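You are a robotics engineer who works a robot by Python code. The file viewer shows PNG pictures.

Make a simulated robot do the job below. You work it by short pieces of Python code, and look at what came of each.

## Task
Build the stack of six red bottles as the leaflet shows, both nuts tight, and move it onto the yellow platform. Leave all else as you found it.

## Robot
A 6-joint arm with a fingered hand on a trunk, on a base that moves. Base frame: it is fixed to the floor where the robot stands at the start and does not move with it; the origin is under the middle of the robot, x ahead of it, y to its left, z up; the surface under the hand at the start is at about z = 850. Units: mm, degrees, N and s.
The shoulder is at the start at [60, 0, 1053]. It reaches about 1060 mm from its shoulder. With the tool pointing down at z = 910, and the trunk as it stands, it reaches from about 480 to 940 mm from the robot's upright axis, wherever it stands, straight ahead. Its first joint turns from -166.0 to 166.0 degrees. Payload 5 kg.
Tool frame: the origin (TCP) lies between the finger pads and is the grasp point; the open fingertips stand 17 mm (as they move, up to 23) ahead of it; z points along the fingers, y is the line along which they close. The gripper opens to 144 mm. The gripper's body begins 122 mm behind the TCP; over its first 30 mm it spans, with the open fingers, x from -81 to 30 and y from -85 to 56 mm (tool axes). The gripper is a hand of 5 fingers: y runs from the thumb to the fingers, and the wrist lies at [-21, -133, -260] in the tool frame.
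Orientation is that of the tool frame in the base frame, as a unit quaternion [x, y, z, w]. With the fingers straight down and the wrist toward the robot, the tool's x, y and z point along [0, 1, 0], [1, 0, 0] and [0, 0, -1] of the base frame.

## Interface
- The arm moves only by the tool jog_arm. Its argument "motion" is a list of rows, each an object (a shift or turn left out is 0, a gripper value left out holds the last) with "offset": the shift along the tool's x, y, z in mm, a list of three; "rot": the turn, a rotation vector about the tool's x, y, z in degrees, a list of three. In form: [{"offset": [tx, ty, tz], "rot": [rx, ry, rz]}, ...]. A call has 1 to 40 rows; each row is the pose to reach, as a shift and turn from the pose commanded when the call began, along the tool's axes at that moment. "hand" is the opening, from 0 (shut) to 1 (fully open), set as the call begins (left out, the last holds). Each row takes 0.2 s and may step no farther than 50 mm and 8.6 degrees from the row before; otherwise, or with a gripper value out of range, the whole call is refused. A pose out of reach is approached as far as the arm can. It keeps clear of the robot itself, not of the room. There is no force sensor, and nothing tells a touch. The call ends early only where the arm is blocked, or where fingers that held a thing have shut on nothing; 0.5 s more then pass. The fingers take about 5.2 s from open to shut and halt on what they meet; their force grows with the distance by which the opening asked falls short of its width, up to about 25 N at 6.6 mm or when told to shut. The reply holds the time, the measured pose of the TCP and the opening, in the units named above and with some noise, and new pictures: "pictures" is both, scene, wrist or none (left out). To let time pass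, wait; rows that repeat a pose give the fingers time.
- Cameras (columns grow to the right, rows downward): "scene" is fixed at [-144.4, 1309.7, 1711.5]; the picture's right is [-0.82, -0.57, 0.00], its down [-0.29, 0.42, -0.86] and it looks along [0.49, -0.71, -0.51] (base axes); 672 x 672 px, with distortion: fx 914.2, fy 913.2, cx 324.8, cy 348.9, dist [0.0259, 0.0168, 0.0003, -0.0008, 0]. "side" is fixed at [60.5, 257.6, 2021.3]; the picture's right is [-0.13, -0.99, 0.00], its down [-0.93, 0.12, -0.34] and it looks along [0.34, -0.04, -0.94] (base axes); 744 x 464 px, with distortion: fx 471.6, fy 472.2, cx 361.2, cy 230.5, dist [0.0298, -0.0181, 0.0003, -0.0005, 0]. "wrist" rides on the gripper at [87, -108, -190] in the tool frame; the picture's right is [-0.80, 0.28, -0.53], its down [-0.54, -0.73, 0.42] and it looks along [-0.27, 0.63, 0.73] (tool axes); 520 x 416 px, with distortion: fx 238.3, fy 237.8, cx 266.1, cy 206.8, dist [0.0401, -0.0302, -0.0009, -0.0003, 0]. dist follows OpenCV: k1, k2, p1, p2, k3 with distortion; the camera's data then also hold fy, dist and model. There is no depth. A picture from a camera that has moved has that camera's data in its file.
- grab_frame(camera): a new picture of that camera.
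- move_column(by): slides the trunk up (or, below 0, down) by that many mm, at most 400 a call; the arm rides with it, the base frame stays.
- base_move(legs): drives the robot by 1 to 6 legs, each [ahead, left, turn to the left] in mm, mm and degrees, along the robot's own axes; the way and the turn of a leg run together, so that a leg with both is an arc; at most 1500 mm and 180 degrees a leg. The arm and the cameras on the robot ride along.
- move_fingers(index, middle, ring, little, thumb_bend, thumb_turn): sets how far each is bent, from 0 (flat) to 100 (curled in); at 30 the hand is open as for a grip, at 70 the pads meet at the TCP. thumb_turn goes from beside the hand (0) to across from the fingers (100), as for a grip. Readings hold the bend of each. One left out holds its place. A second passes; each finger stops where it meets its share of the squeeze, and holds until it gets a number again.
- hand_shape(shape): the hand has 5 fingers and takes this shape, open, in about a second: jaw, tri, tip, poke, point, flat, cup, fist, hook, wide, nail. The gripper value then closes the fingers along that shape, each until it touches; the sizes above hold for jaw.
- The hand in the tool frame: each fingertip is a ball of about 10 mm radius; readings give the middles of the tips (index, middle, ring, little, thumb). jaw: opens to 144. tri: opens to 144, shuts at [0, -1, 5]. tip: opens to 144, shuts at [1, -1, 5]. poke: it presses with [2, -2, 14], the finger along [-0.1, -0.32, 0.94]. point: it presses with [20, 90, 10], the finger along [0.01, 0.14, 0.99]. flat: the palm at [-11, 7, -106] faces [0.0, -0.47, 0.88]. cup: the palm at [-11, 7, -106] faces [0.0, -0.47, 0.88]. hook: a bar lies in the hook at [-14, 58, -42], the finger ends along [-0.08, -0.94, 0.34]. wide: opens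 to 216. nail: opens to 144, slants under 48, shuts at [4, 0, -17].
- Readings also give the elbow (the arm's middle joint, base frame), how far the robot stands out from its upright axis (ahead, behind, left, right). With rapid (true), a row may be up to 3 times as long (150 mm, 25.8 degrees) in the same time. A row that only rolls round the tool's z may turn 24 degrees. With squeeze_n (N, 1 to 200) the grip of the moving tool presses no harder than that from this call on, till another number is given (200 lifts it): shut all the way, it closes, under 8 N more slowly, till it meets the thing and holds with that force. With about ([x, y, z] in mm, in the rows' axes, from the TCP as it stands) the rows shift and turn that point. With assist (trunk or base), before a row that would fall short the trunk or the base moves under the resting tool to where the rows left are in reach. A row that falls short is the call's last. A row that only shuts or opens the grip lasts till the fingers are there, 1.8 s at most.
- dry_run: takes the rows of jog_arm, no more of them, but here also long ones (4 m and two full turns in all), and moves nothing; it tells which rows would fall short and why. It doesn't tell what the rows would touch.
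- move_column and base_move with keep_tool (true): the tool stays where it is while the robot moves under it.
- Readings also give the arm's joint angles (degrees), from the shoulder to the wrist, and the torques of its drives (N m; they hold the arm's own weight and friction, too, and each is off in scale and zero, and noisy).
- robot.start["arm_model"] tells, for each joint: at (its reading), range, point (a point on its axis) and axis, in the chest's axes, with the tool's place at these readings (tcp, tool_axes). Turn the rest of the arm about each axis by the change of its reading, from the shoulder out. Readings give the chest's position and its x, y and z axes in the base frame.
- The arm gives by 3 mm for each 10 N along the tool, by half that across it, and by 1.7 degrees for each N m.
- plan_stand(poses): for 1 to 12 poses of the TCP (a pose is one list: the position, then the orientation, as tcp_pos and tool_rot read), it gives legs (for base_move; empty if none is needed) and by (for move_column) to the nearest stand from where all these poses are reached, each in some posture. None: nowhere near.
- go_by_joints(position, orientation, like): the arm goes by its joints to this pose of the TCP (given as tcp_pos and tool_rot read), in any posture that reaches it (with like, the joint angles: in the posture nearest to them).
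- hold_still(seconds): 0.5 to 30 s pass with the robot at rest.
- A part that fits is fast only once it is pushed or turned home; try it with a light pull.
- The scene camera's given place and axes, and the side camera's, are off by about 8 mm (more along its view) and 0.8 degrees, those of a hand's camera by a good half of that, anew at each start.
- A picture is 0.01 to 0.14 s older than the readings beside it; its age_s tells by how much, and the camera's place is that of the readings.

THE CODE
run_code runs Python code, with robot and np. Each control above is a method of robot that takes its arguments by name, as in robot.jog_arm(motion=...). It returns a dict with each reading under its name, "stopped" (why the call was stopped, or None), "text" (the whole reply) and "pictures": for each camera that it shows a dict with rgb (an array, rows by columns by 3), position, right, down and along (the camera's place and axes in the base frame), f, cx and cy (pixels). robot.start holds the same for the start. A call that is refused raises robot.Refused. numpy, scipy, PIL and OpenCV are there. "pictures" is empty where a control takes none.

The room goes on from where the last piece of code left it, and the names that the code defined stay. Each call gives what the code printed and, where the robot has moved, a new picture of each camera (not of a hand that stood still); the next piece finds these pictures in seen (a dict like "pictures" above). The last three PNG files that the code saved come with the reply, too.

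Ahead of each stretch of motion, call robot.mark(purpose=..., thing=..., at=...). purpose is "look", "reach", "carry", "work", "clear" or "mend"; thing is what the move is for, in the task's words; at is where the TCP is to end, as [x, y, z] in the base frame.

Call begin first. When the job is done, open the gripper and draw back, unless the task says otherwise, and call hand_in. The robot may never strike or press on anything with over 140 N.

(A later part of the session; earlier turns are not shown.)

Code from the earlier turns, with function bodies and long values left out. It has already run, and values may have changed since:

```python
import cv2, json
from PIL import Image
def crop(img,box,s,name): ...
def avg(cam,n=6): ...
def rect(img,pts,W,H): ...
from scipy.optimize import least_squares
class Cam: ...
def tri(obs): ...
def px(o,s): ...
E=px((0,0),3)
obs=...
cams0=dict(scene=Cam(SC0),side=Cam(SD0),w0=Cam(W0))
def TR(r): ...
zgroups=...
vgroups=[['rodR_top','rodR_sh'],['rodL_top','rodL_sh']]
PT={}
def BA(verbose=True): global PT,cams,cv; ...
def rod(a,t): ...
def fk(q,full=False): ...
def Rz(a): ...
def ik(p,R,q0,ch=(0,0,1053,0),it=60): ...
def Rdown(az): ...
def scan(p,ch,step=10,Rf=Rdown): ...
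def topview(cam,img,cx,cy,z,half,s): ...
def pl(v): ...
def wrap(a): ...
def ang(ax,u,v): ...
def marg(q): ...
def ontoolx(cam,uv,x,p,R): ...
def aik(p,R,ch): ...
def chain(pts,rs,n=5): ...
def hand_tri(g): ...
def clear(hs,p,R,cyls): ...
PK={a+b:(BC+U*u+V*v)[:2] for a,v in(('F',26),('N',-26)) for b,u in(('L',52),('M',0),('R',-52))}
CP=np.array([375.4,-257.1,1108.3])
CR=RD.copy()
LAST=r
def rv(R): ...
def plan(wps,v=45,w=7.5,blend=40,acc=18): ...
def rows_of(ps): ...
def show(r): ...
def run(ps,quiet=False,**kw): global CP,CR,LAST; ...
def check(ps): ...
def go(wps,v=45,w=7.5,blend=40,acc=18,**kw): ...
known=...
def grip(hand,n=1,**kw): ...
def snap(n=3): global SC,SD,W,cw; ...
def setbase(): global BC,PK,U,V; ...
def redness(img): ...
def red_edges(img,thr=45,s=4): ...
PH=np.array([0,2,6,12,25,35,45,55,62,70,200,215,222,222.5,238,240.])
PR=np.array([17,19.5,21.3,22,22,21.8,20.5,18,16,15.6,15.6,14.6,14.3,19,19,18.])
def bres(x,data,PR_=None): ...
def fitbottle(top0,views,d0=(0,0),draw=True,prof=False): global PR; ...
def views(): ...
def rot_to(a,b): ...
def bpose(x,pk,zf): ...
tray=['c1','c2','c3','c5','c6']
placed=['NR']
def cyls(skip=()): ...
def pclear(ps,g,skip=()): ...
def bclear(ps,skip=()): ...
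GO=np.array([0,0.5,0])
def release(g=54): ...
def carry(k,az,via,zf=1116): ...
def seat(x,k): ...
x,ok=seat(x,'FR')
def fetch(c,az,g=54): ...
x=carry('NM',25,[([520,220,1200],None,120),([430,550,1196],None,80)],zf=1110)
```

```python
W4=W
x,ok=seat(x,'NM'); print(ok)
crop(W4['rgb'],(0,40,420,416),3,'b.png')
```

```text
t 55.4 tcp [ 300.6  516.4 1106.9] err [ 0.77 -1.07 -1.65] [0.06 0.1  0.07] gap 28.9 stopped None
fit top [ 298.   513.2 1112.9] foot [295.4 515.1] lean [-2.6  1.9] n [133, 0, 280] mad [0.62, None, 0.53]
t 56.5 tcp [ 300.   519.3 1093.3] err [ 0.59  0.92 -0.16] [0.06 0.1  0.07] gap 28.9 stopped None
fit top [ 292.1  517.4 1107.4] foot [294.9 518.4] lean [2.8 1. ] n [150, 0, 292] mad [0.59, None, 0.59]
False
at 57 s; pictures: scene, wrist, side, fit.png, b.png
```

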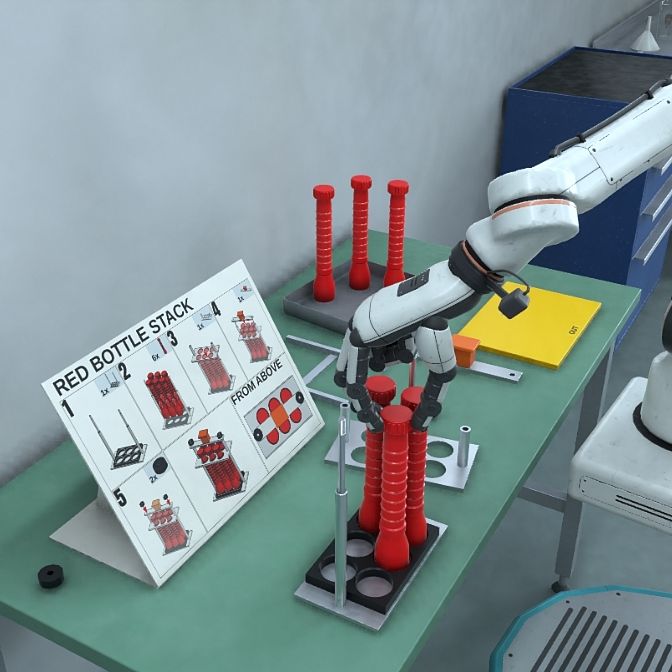

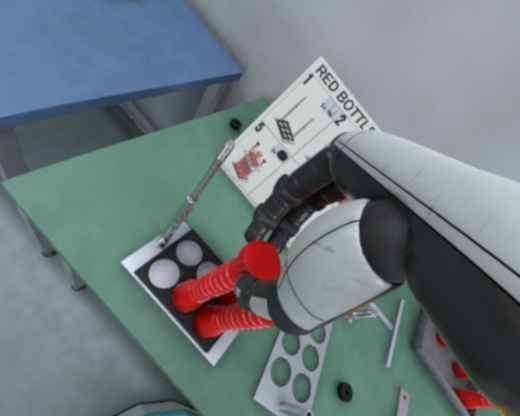

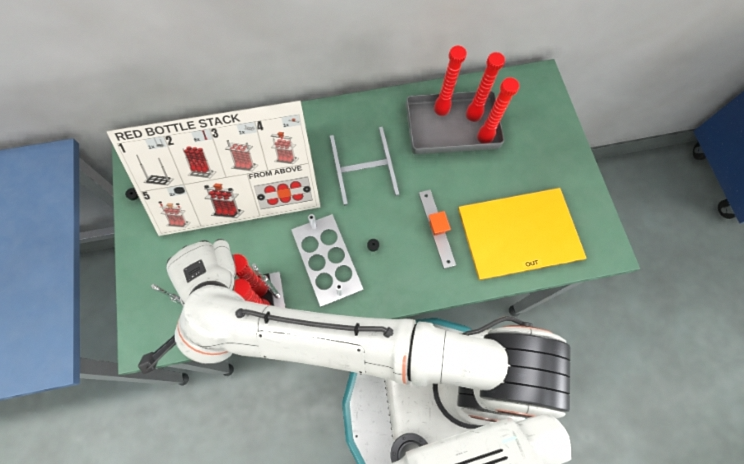

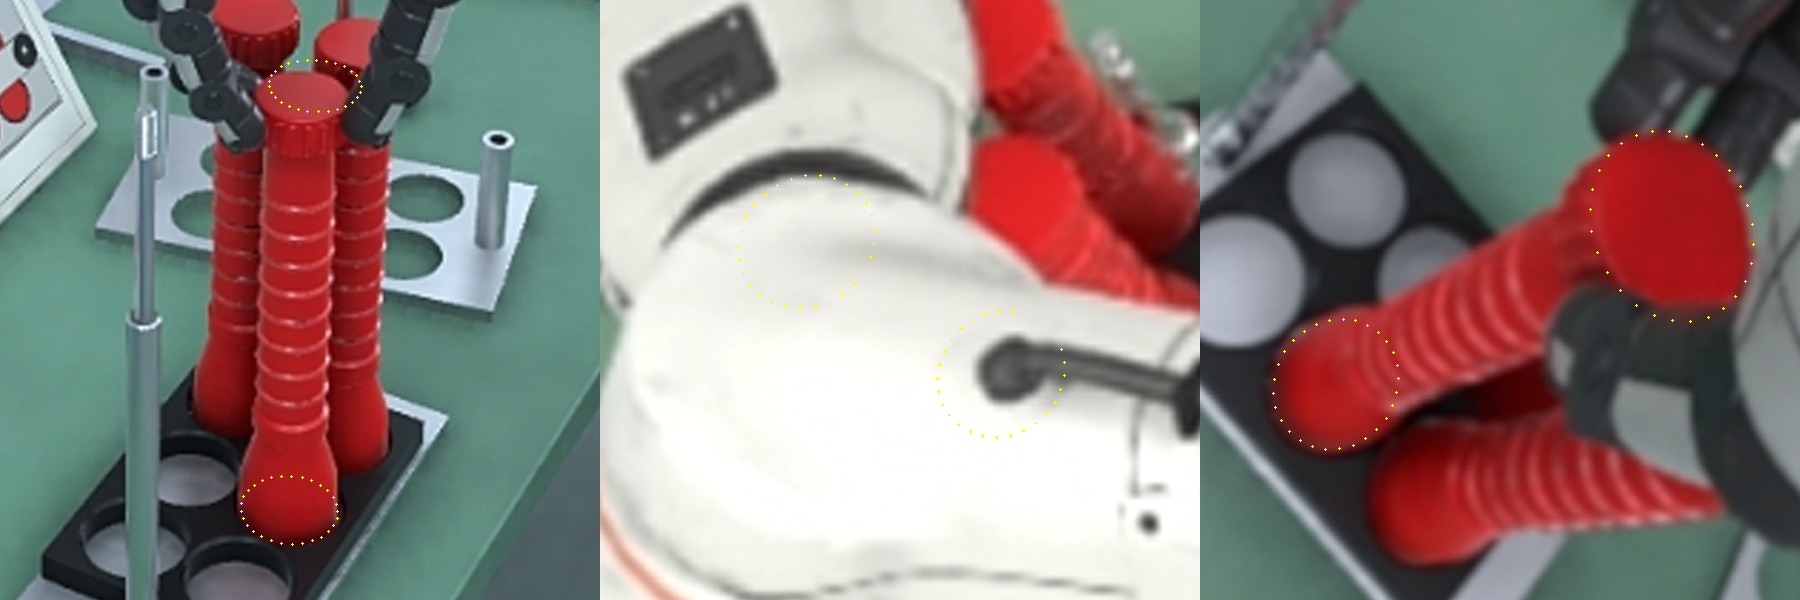

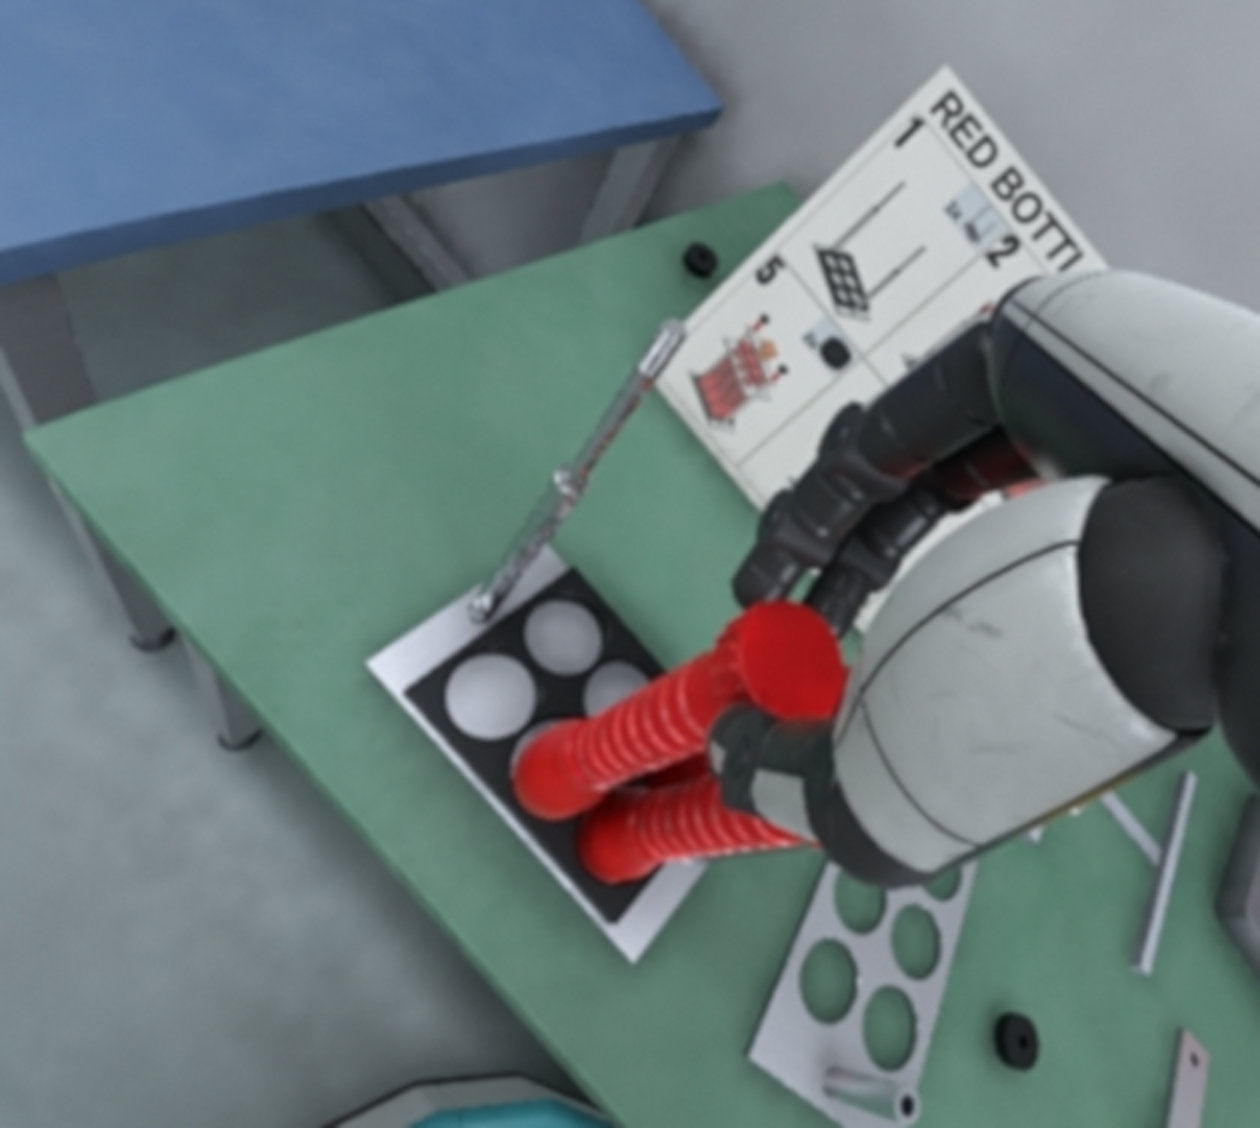

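```python
K=px((0,40),3); cams0['w4']=Cam(W4); c4_=cams0['w4'].corr(cv[12:18])
for k,uv in dict(b_NL=K(366,663),b_NR=K(633,963),rodL_top=K(675,327),rodL_sh=K(567,484),pl_NL=K(749,1057),tubeN=K(907,1104),nut1=K(1022,1043),nut2=K(704,258),lf_TL=K(946,65),barF=K(1194,1060)).items():
    print(k,c4_.proj(PT[k])-uv); obs[k]['w4']=uv
obs['t_NL']=dict(w4=K(25,433),w3=E(555,427)); zgroups[-1].append('t_NL')
def BA(verbose=True):
    global cv,PT,cams
    names=[k for k in obs if len(obs[k])>=2]
    P0=np.array([PT[k] if k in PT else tri([(cams0[c],uv) for c,uv in obs[k].items()])[0] for k in names]); ix={k:i for i,k in enumerate(names)}
    ws=[k for k in cams0 if k.startswith('w')]
    def mk(x):
        cs=dict(scene=cams0['scene'].corr(x[:6]),side=cams0['side'].corr(x[6:12]))
        for i,w in enumerate(ws): cs[w]=cams0[w].corr(x[12:18]+x[18+6*i:24+6*i])
        return cs
    n0=18+6*len(ws)
    byc={c:([ix[k] for k in names if c in obs[k]],np.array([obs[k][c] for k in names if c in obs[k]])) for c in cams0}
    def rob(r): return np.sign(r)*np.sqrt(8*(np.sqrt(1+r*r/4)-1))
    def res(x):
        cs=mk(x);P=x[n0:].reshape(-1,3);r=[]
        for c,(ii,uv) in byc.items():
            if len(ii): r.append(rob(((cs[c].proj(P[ii])-uv)/0.35).ravel()))
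        for c,Q,uv,s in known: r.append(rob((cs[c].proj(Q)-uv)/s))
        for g in zgroups:
            z=P[[ix[k] for k in g if k in ix],2]; r.append((z-z.mean())/0.2)
        for a,b in vgroups: r.append((P[ix[a],:2]-P[ix[b],:2])/0.2)
        r.append(x[:6]/[5,5,10,.5,.5,.5]); r.append(x[6:12]/[5,5,10,.5,.5,.5]); r.append(x[12:18]/[4,4,6,.3,.3,.3])
        r.append(x[18:n0]/np.tile([.5,.5,.5,.1,.1,.1],len(ws)))
        return np.concatenate(r)
    s=least_squares(res,np.r_[cv,np.zeros(n0-18),P0.ravel()])
    cv=s.x[:18];cams=mk(s.x);P=s.x[n0:].reshape(-1,3)
    sd=np.sqrt(np.diag(np.linalg.inv(s.jac.T@s.jac)))
    for k in names: PT[k]=P[ix[k]]
    with np.printoptions(precision=2): print(s.x[:n0].reshape(-1,6),'\n',sd[:18].reshape(3,6),'cost',s.cost,len(s.fun)-len(s.x))
    for k in (names if verbose is True else verbose or []): print(k,PT[k],sd[n0+3*ix[k]:n0+3*ix[k]+3],'max res %.1f'%max(np.abs(cams[c].proj(PT[k])-uv).max() for c,uv in obs[k].items()))
BA(['rodR_top','rodL_top','rodL_sh','c2','c3','c6','b_NL','pl_NL','tubeN','nut1','nut2','t_NL','lfoot','barN','y_NL']); setbase(); print(PK)
def fitbottle(top0,views,d0=(0,0),draw=True):
    x=np.r_[top0,d0]; ed=[red_edges(im) for c,im in views]; data=[(c.c,c.ray(e)) for (c,im),e in zip(views,ed)]
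    for gate in(10,4,2.5):
        ms=[np.abs(v)<gate for v in bres(x,data)]; dd=[(c,d[m]) for (c,d),m in zip(data,ms)]; fs=gate/4
        def f(x):
            r=np.concatenate(bres(x,dd)); return np.r_[np.sign(r)*fs*np.sqrt(np.log1p((r/fs)**2)),(x[:3]-top0)*[.5,.5,2.5]]
        x=least_squares(f,x).x
    rs=bres(x,dd); print('fit top',x[:3],'foot',x[:2]+x[3:],'lean',x[3:],'n',[len(v) for v in rs],'mad',[round(float(np.median(np.abs(v))),2) if len(v) else None for v in rs])
    if draw:
        ims=[]
        for (c,im),e,m in zip(views,ed,ms):
            q=c.proj(np.array([x[:3],x[:3]+[x[3],x[4],-240]])); ce=q.mean(0); h=int(np.abs(q[0]-q[1]).max()/2+30); x0,y0=max(0,int(ce[0]-h)),max(0,int(ce[1]-h)); s=500/(2*h)
            o=cv2.warpAffine(im,np.array([[s,0,(-x0+.5)*s-.5],[0,s,(-y0+.5)*s-.5]]),(500,500),flags=cv2.INTER_CUBIC)
            for h_ in(6,240):
                th=np.linspace(0,6.283,30); rr=np.interp(h_,PH,PR); Q=x[:3]+np.array([x[3],x[4],-240])*(1-h_/240)+np.c_[rr*np.cos(th),rr*np.sin(th),0*th]
                for u in c.proj(Q): cv2.circle(o,tuple(int(v) for v in (u-[x0,y0]+.5)*s),1,(255,255,0),-1)
            ims.append(o)
        Image.fromarray(np.hstack(ims)).save('fit.png')
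    return x
x=fitbottle(TR(LAST)[0]+[0,0,5.5],views()); assert x[2]<1101
placed.append('NM'); release(); fetch('c2',15)
x=carry('NL',10,[([520,220,1200],None,120),([430,570,1196],None,80)],zf=1111)
```

```text
b_NL [ 0.7 -0.4]
b_NR [ 1.  -0.3]
rodL_top [1.3 0.8]
rodL_sh [ 2.1 -0.3]
pl_NL [ 0.3 -0.1]
tubeN [ 0.7 -0.2]
nut1 [ 1.  -0.5]
nut2 [-0.2  0.1]
lf_TL [0.1 1. ]
barF [ 0.4 -0.8]
[[ 1.33 -4.14  4.91 -0.22  0.   -0.27]
 [-0.41 -1.35 12.09  0.38 -0.22  0.43]
 [ 6.07  1.33  7.11  0.19 -0.09  0.1 ]
 [ 0.28  0.28 -0.56  0.   -0.08 -0.  ]
 [-0.12 -0.32  0.23 -0.03 -0.   -0.02]
 [-0.25 -0.01  0.14  0.07  0.05  0.  ]
 [ 0.19  0.07  0.24 -0.02  0.02  0.03]] 
 [[1.74 1.8  1.99 0.06 0.06 0.07]
 [1.84 2.03 1.27 0.1  0.09 0.06]
 [0.86 0.8  1.06 0.09 0.1  0.08]] cost 64.04358454518001 173
rodR_top [ 329.4  425.  1140.7] [0.9 0.8 1.1] max res 0.2
rodL_top [ 312.8  612.5 1140.8] [1.  0.8 1.1] max res 0.4
rodL_sh [ 312.8  612.4 1035.5] [1.  0.8 1.2] max res 0.8
c2 [ 810.1  -73.2 1091.4] [1.2 1.1 1.1] max res 0.6
c3 [ 779.5 -159.6 1091.5] [1.1 1.1 1.1] max res 0.5
c6 [ 705.  -176.3 1091.5] [0.9 1.  1.1] max res 0.4
b_NL [253.5 621.4 858. ] [1.  0.9 1.3] max res 0.4
pl_NL [289.9 323.5 858.7] [0.9 0.8 1.3] max res 0.3
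tubeN [318.5 272.4 925.1] [0.9 0.9 1.3] max res 0.1
nut1 [429.6 174.4 868.3] [0.9 1.1 1.4] max res 0.4
nut2 [647.4 785.  868.3] [1.5 1.1 1.4] max res 0.4
t_NL [194.5 807.8 845. ] [1.3 1.7 2. ] max res 0.4
lfoot [745.8 312.2 854. ] [1.6 1.8 2.4] max res 0.2
barN [364.4  -9.7 858.4] [0.8 0.9 1.3] max res 0.3
y_NL [309.  -78.6 860.4] [0.8 0.9 1.4] max res 0.5
{'FL': array([342.4, 572.9]), 'FM': array([347. , 521.1]), 'FR': array([351.6, 469.3]), 'NL': array([290.6, 568.3]), 'NM': array([295.2, 516.5]), 'NR': array([299.8, 464.7])}
fit top [ 298.6  516.6 1099.4] foot [296.  518.1] lean [-2.6  1.4] n [122, 0, 295] mad [0.49, None, 0.69]
t 58.2 tcp [ 300.1  519.4 1093.6] err [0.69 1.02 0.14] [0.06 0.1  0.07] gap 53.1 stopped None
clear 20.484775755902945 reach 45.9042287787767
t 64.6 tcp [ 810.4  -73.4 1088.9] err [ 0.76 -0.03 -0.1 ] [ 0.34 -0.12  0.21] gap 53.1 stopped None
t 66.3 tcp [ 810.4  -73.4 1088.6] err [ 0.76 -0.03 -0.4 ] [ 0.34 -0.12  0.21] gap 29.8 stopped None
[[13.0, 21.4, 6.6], [-12.2, 22.5, 4.6], [-35.0, -9.9, -85.7], [-50.9, -9.7, -94.1], [1.2, -29.0, 2.9]]
clear 10.169323422857943 [105.5, 16.0, 47.3, 102.8, 59.7, 55.7, 7.9] reach 40.2199822852257
t 74.0 tcp [ 289.8  567.6 1111.2] err [ 0.18 -0.67  0.2 ] [-0.18  0.15  0.14] gap 29.5 stopped None
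[[11.8, 20.9, 6.1], [-12.5, 23.1, 5.8], [-35.7, -5.5, -93.8], [-52.9, -8.1, -100.0], [1.2, -29.0, 2.9]]
fit top [ 288.3  566.7 1115.9] foot [287.5 566.4] lean [-0.8 -0.3] n [207, 62, 283] mad [0.52, 0.74, 0.49]
pocket [290.6 568.3]
at 74 s; pictures: scene, wrist, side, fit.png
```

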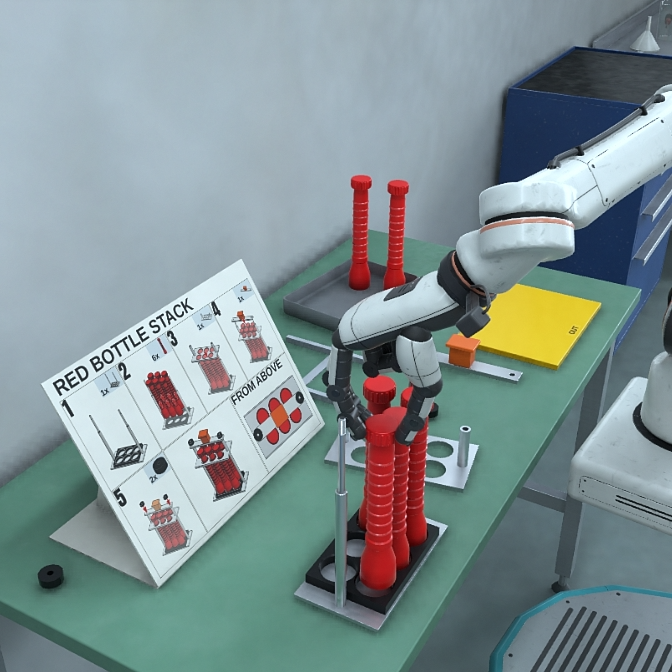

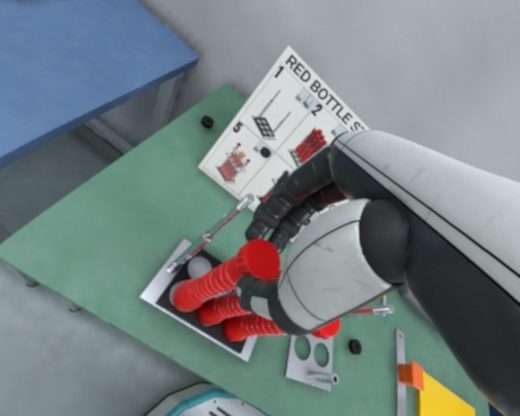

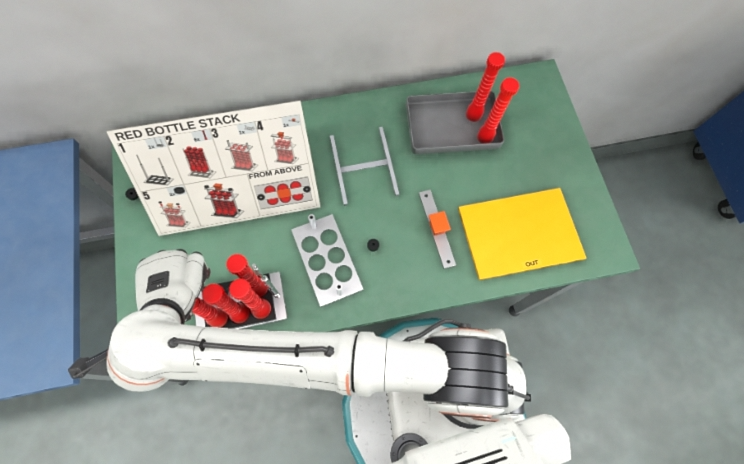

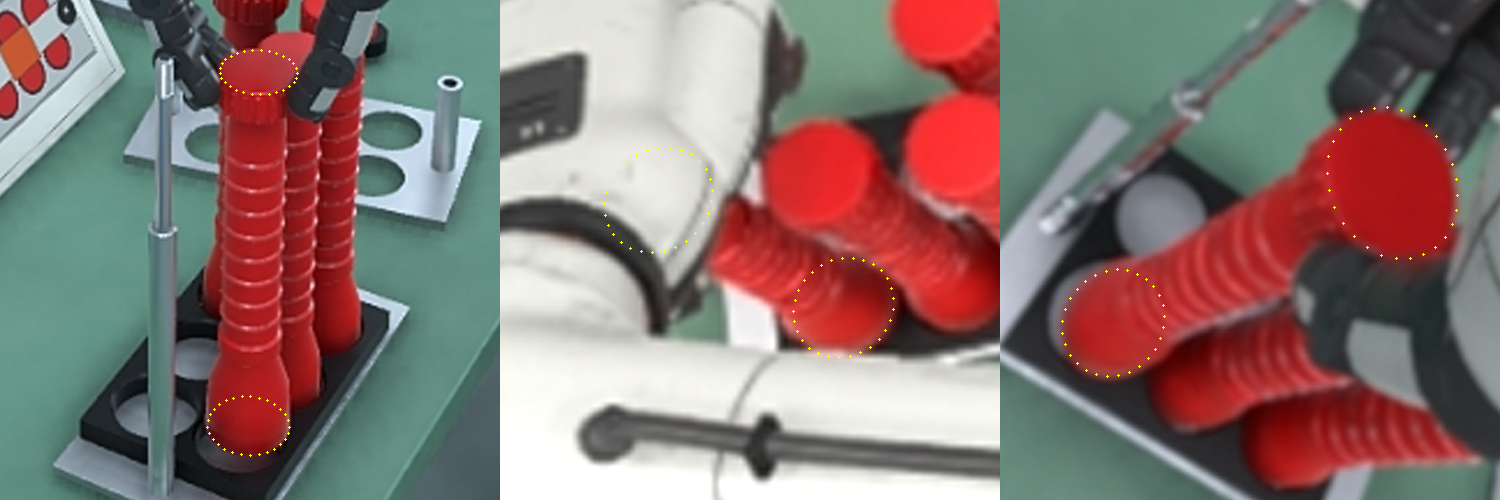

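```python
W5=W
x,ok=seat(x,'NL'); print(ok); assert ok
placed.append('NL'); release(); fetch('c6',-15)
x=carry('FM',50,[([520,200,1200],None,120),([430,530,1196],None,70)],zf=1111)
crop(SC['rgb'],(320,330,460,470),7,'a.png')
```

```text
t 74.7 tcp [ 293.6  569.6 1108.7] err [ 0.86 -0.51  0.13] [-0.18  0.15  0.14] gap 29.5 stopped None
fit top [ 292.7  565.5 1113.1] foot [290.8 566.2] lean [-1.9  0.7] n [265, 53, 282] mad [0.7, 1.33, 0.49]
t 75.3 tcp [ 291.8  573.3 1108.8] err [-0.8   1.13  0.23] [-0.18  0.15  0.14] gap 29.5 stopped None
fit top [ 291.3  569.6 1113. ] foot [289.7 570.2] lean [-1.6  0.6] n [274, 67, 289] mad [0.53, 0.85, 0.37]
t 76.1 tcp [ 293.   569.5 1107.7] err [-0.52 -0.7  -0.87] [-0.18  0.15  0.14] gap 29.5 stopped None
fit top [ 292.4  568.  1113.1] foot [291.  568.5] lean [-1.5  0.5] n [276, 59, 288] mad [0.42, 0.62, 0.42]
False
Traceback (most recent call last):
  File "code23", line 3, in <module>
    x,ok=seat(x,'NL'); print(ok); assert ok
                                         ^^
AssertionError
at 76 s; pictures: scene, wrist, side, fit.png
```

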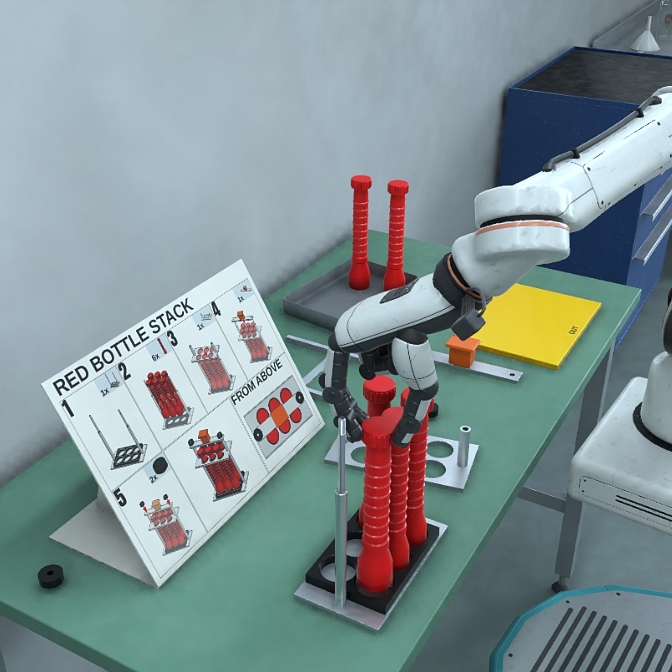

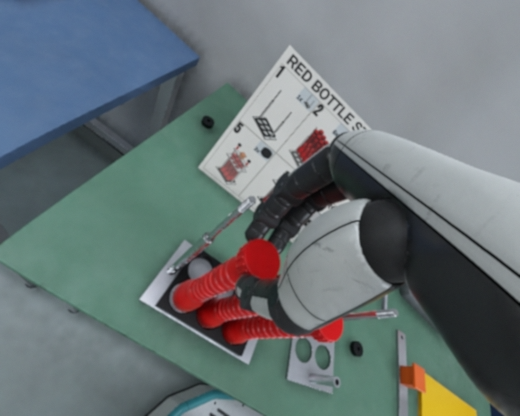

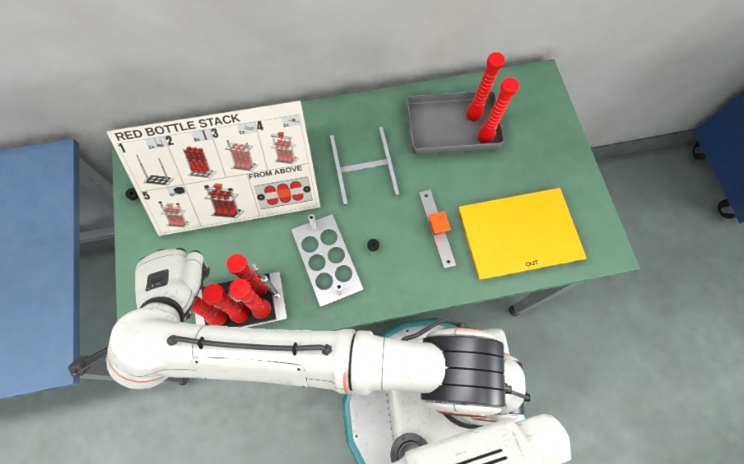

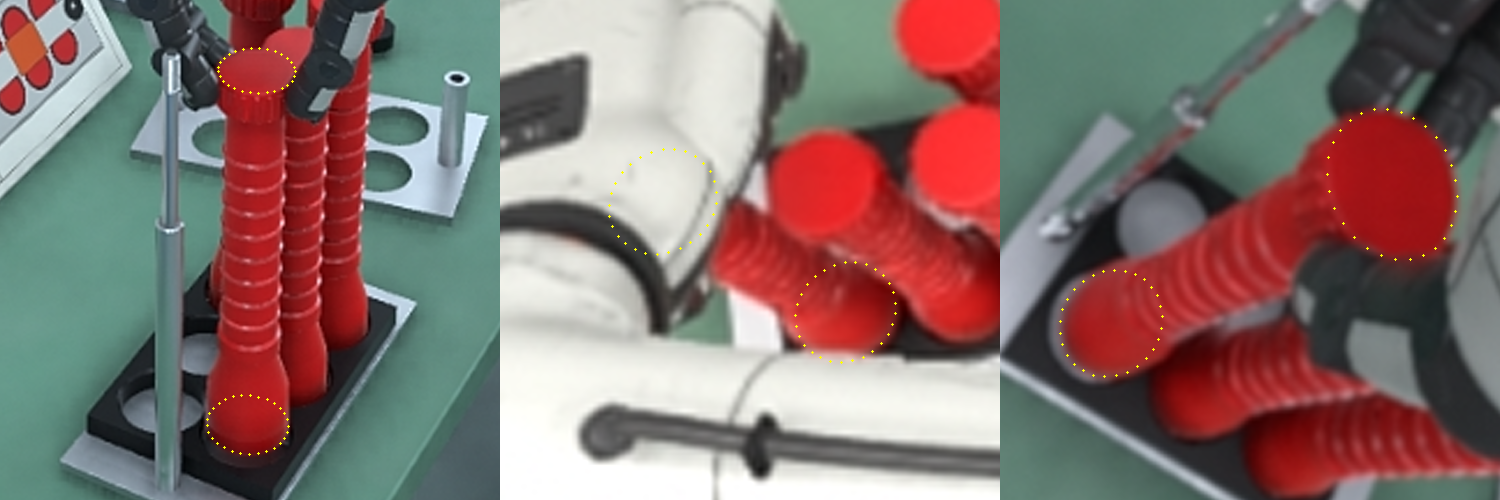

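```python
def seat(x,k):
    for it in range(3):
        e=PK[k]-(x[:2]+x[3:]); ec=e+(TR(LAST)[0]-CP)[:2]*.7
        if np.linalg.norm(e)<2.6: break
        if it==2: return x,False
        dz=min(0,873.5-(x[2]-240))
        r=go([(CP+[ec[0]*.85,ec[1]*.85,dz],CR)],v=6,acc=3); snap(2); x=fitbottle(TR(r)[0]+[0,0,5.5],views(),x[3:])
    dz=1092.8-CP[2]; e=ec*.8
    r=go([(CP+[e[0],e[1],dz*.25],CR,2),(CP+[e[0],e[1],dz],CR)],v=6,acc=3); snap(2); x=fitbottle(TR(r)[0]+[0,0,5.5],views(),x[3:])
    return x,(x[2]<1101 and r['tcp_pos'][2]-CP[2]<3)
x,ok=seat(x,'NL'); print(ok); assert ok
placed.append('NL'); release(); fetch('c6',-15)
x=carry('FM',50,[([520,200,1200],None,120),([430,530,1196],None,70)],zf=1111)
crop(SC['rgb'],(320,330,460,470),7,'a.png')
```

```text
t 77.5 tcp [ 293.8  569.6 1092.1] err [ 0.85 -0.04 -0.7 ] [-0.18  0.15  0.14] gap 29.5 stopped None
fit top [ 292.3  569.7 1098.6] foot [291.1 569.4] lean [-1.2 -0.3] n [238, 51, 295] mad [0.47, 0.57, 0.39]
True
t 79.2 tcp [ 293.8  569.5 1092.6] err [ 0.85 -0.14 -0.2 ] [-0.18  0.15  0.14] gap 53.2 stopped None
clear 2.248450440300781 reach 42.60062548622484
t 85.8 tcp [ 705.  -175.4 1088.7] err [ 0.44  0.79 -0.3 ] [-0.23  0.11  0.14] gap 53.6 stopped None
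t 87.7 tcp [ 704.9 -175.4 1088.6] err [ 0.34  0.79 -0.4 ] [-0.23  0.11  0.14] gap 29.3 stopped None
[[12.0, 21.8, 6.4], [-12.7, 21.8, 5.7], [-34.4, -10.0, -85.5], [-51.0, -10.8, -94.5], [0.2, -30.5, 3.9]]
clear 9.009917568613695 [69.5, 69.3, 32.8, 28.9, 8.1, 7.0, 28.8] reach 46.64681156182634
t 95.3 tcp [ 347.8  521.3 1111.1] err [1.79 0.24 0.1 ] [-0.19 -0.18  0.01] gap 28.4 stopped None
[[12.8, 21.5, 5.9], [-13.9, 22.8, 5.4], [-35.6, -6.2, -93.1], [-52.7, -7.8, -100.1], [-0.5, -28.7, 4.6]]
fit top [ 346.9  519.4 1114.4] foot [348.  515.8] lean [ 1.1 -3.5] n [217, 58, 188] mad [0.43, 1.57, 0.42]
pocket [347.  521.1]
at 95 s; pictures: scene, wrist, side, fit.png, a.png
```

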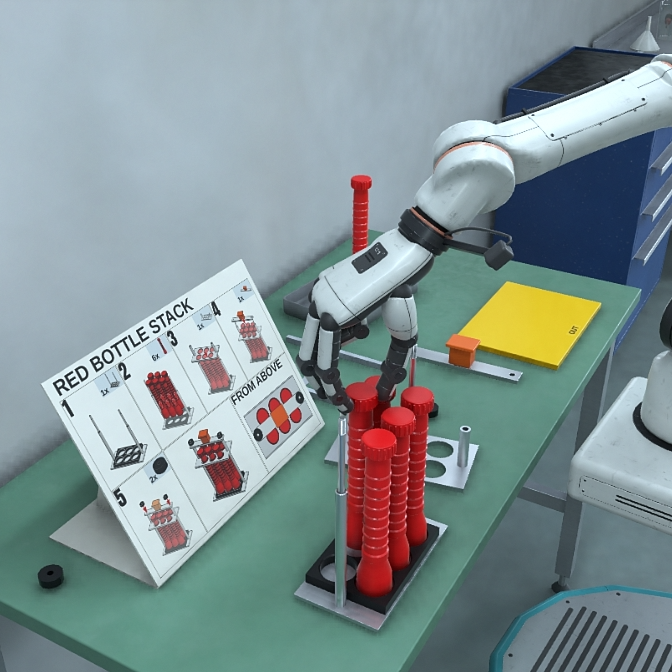

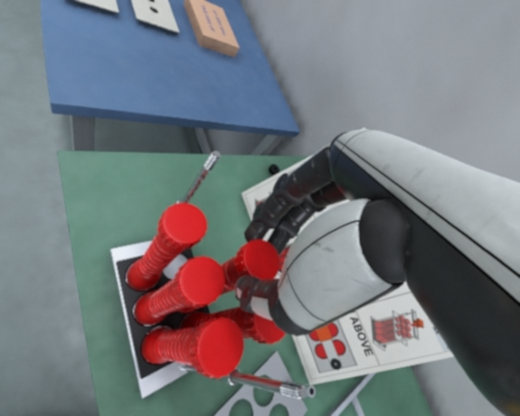

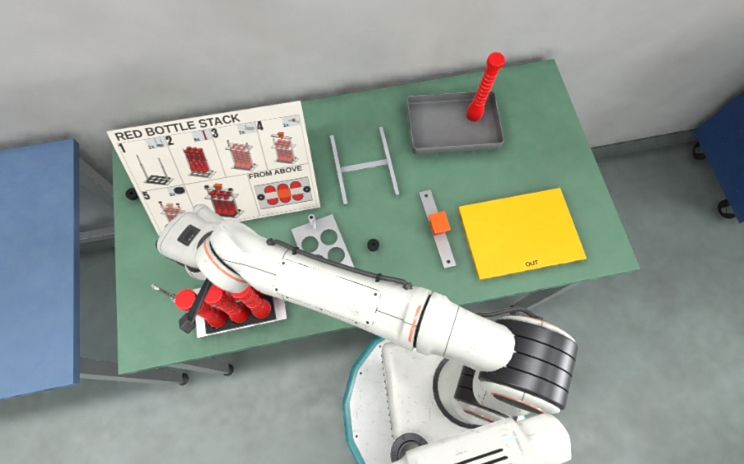

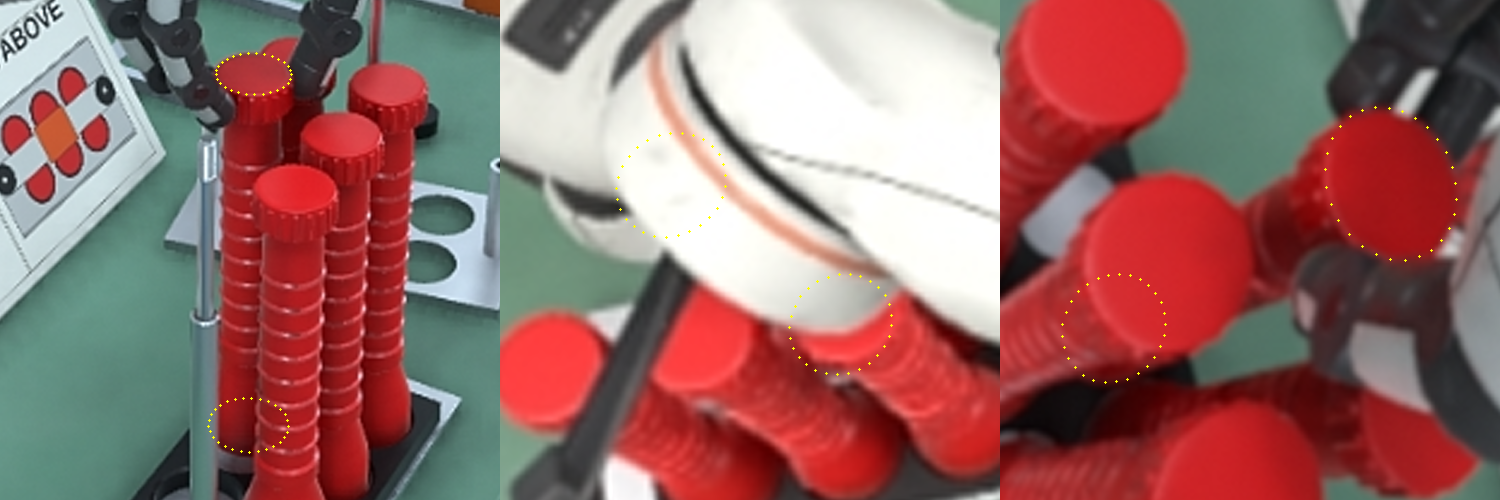

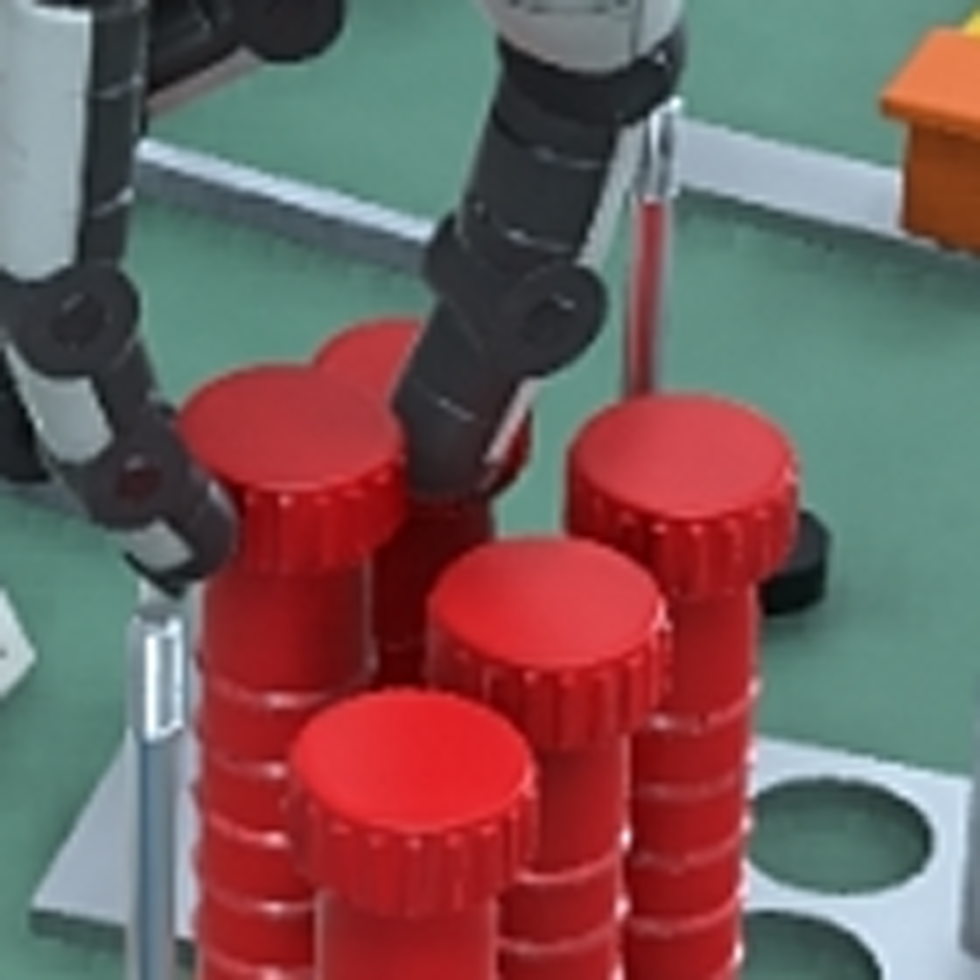

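```python
W6=W
def zoom(img,box,s):
    x0,y0,x1,y1=box; return cv2.resize(img[y0:y1,x0:x1],None,fx=s,fy=s,interpolation=cv2.INTER_CUBIC)
def dots(o,box,s,uv,col=(255,255,0),r=1):
    for u in np.atleast_2d(uv): cv2.circle(o,tuple(int(round(v*16)) for v in (u-box[:2]+.5)*s-.5),r*16,col,-1,cv2.LINE_AA,4)
def outline(c,x):
    th=np.linspace(0,6.283,120); pts=[]
    for h_ in np.r_[0:12:1,12:240:3,240]:
        rr=np.interp(h_,PH,PR); pts.append(x[:3]+np.array([x[3],x[4],-240])*(1-h_/240)+np.c_[rr*np.cos(th),rr*np.sin(th),0*th])
    P=np.concatenate(pts); d=P-c.c; d/=np.linalg.norm(d,axis=1)[:,None]
    return c.proj(P[bres(x,[(c.c,d)])[0]>-.12])
p,R=TR(LAST)
xs=fitbottle(p+[0,0,5]+R@[0,-1.8,0],[views()[0]],draw=False)
xv=np.r_[xs[:3],PK['FM']-xs[:2]]
box=(335,470,385,570); ims=[]
g=(255*(SC['rgb']/255.)**.6).astype(np.uint8)
for xx in(None,xs,xv):
    o=zoom(g,box,10)
    if xx is not None: dots(o,box,10,outline(cams['scene'],xx))
    ims.append(o)
Image.fromarray(np.hstack(ims)).save('a.png')
```

```text
fit top [ 345.1  521.8 1115.9] foot [347.5 518. ] lean [ 2.4 -3.8] n [214] mad [0.3]
at 95 s; pictures: a.png
```

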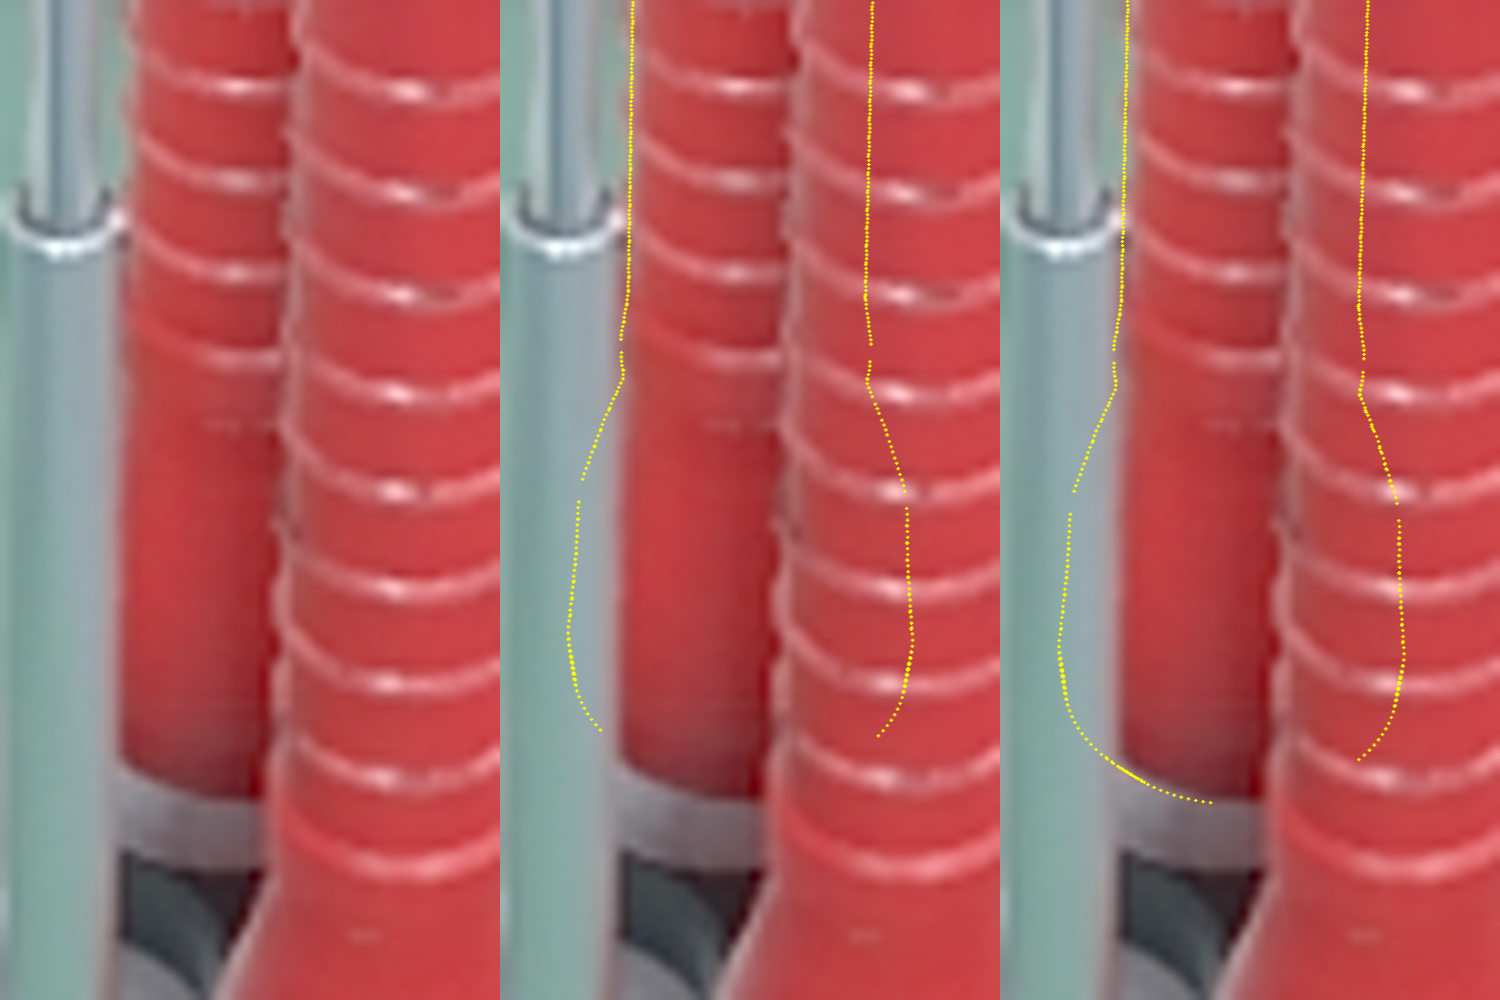

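```python
r=go([(CP+[1.3,1.3,-4],CR,2),(CP+[1.3,1.3,-18.2],CR)],v=6,acc=3); snap(2); print(r['fingertips'])
crop(SC['rgb'],(320,350,460,620),4.5,'a.png')
crop(W['rgb'],(130,190,330,390),5,'b.png')
```

```text
t 96.7 tcp [ 347.6  522.2 1093.6] err [ 0.29 -0.16  0.8 ] [-0.19 -0.18  0.01] gap 28.5 stopped None
[[12.0, 20.6, 5.1], [-13.9, 22.8, 5.4], [-35.6, -6.2, -93.1], [-52.7, -7.8, -100.1], [-0.3, -30.2, 2.8]]
at 97 s; pictures: scene, wrist, side, a.png, b.png
```

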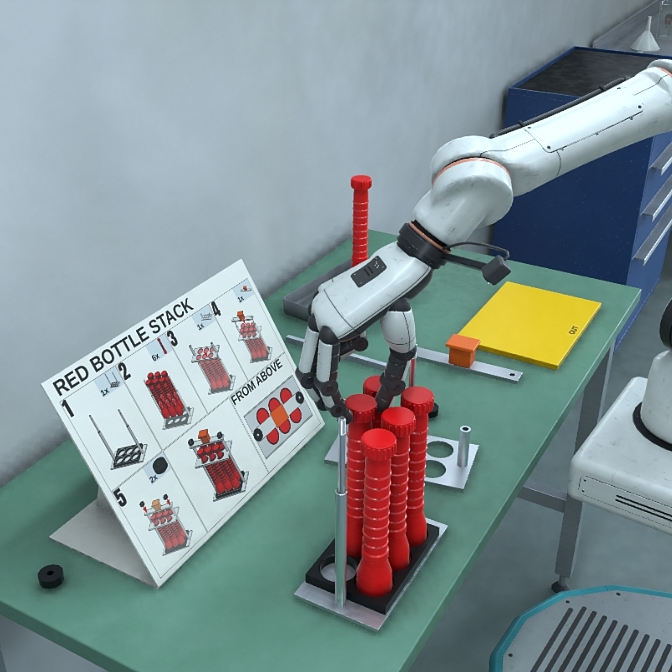

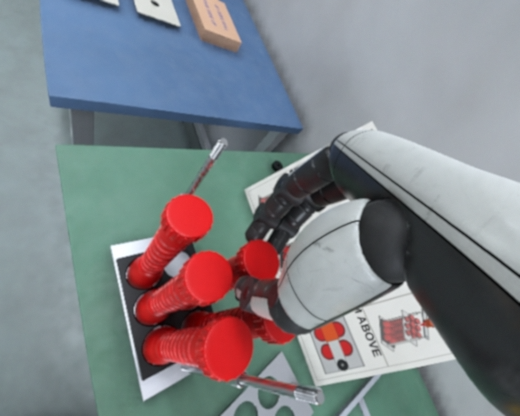

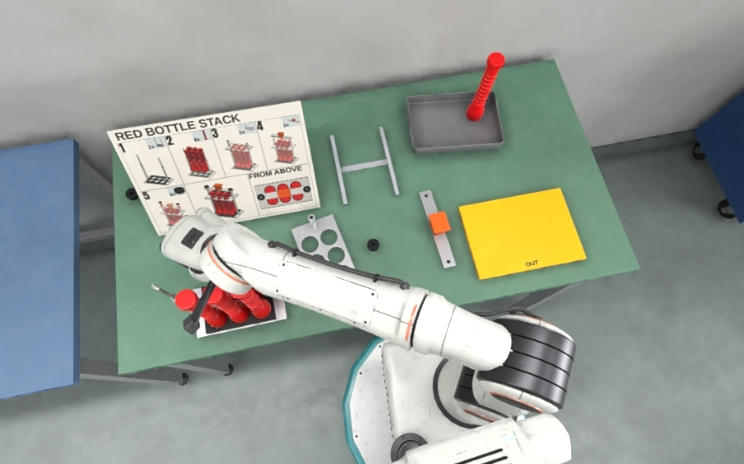

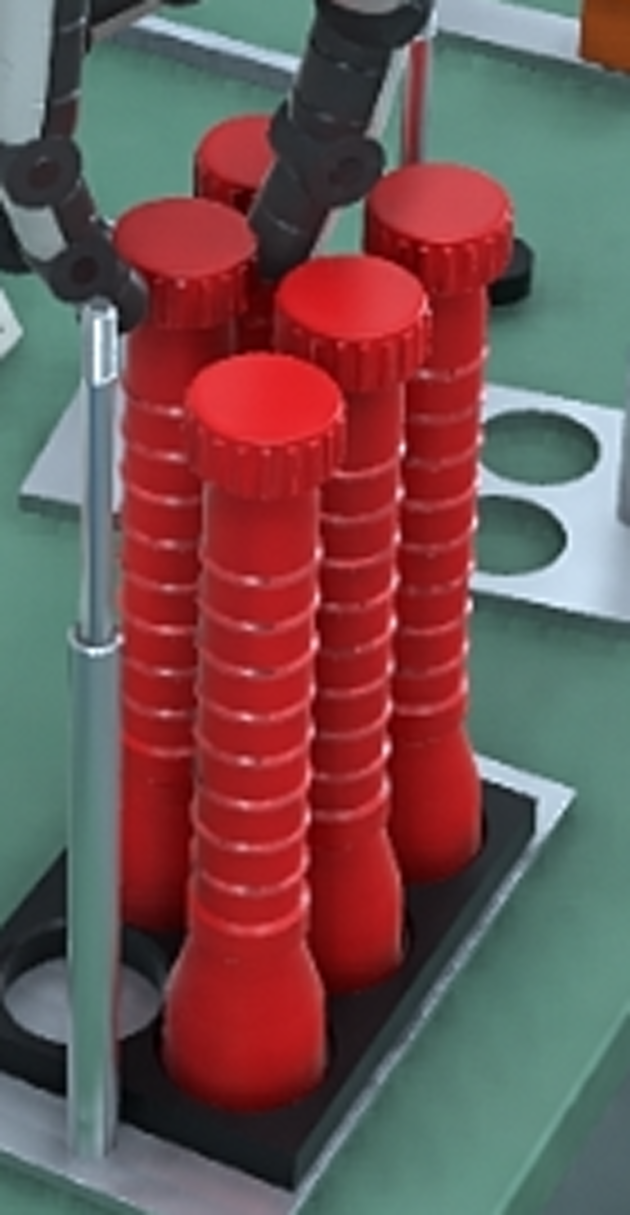

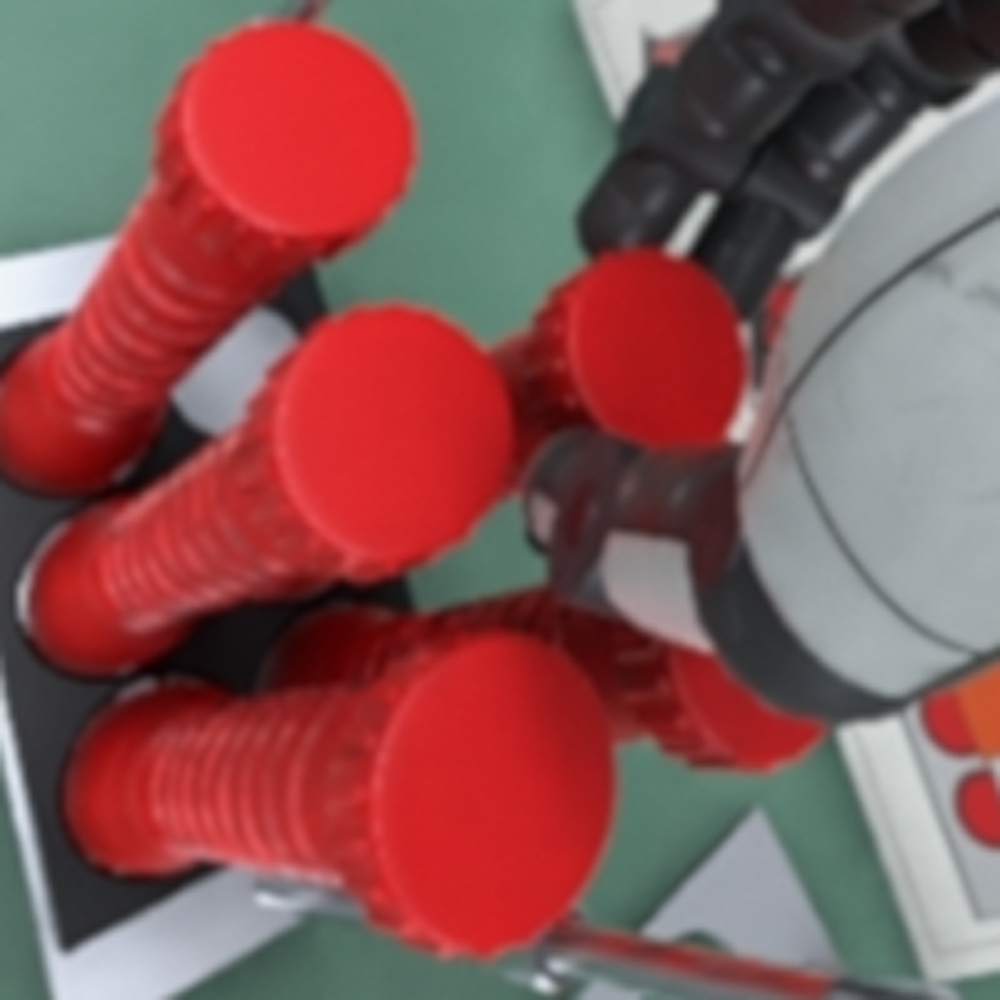

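```python
W7=W
def fetch(c,az,g=54):
    R=Rdown(az); t=np.r_[PT[c][:2],1089]-R@GO
    robot.mark(purpose='reach',thing='red bottle',at=t.tolist())
    ps=plan([([CP[0],CP[1],1205],CR,40),([t[0],t[1],1175],R,55),(t,R)],v=45,acc=10)
    m=pclear(ps,g,skip=(c,placed[-1])); print('clear',m,'reach',check(ps)); assert m>1.5 and check(ps)>3
    run(ps); r=grip(0,squeeze_n=15); print(r['fingertips']); assert 25<r['finger_gap']<35
    tray.remove(c)
placed.append('FM'); release(48); fetch('c3',10,48)
x=carry('FL',50,[([520,200,1200],None,120),([430,570,1196],None,70)],zf=1111)
```

```text
t 98.3 tcp [ 347.5  522.1 1093.9] err [ 0.19 -0.26  1.1 ] [-0.19 -0.18  0.01] gap 47.6 stopped None
clear 5.712322796956187 reach 47.11378468169677
t 104.8 tcp [ 778.2 -159.3 1091.4] err [-0.82  0.34  2.4 ] [-0.1   0.24 -0.18] gap 48.2 stopped None
t 106.5 tcp [ 778.3 -159.5 1091.4] err [-0.72  0.14  2.4 ] [-0.09  0.07 -0.18] gap 30.6 stopped None
[[11.8, 25.3, 5.6], [-12.2, 26.2, 6.3], [-35.4, -10.1, -85.4], [-50.7, -10.6, -94.1], [0.8, -26.6, 4.3]]
clear 9.009917568613677 [104.0, 20.9, 71.9, 55.7, 28.9, 7.0, 7.6] reach 46.06742925237221
t 114.0 tcp [ 341.4  572.  1110.7] err [-0.01 -0.86 -0.3 ] [-0.11  0.04  0.01] gap 31.5 stopped None
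[[12.3, 23.8, 5.6], [-12.4, 24.8, 5.1], [-36.1, -6.1, -93.0], [-52.8, -8.9, -99.7], [-0.4, -26.8, 4.0]]
fit top [ 342.7  572.4 1114.8] foot [346.8 572.1] lean [ 4.1 -0.3] n [293, 10, 190] mad [0.45, 1.27, 0.27]
pocket [342.4 572.9]
at 114 s; pictures: scene, wrist, side, fit.png
```

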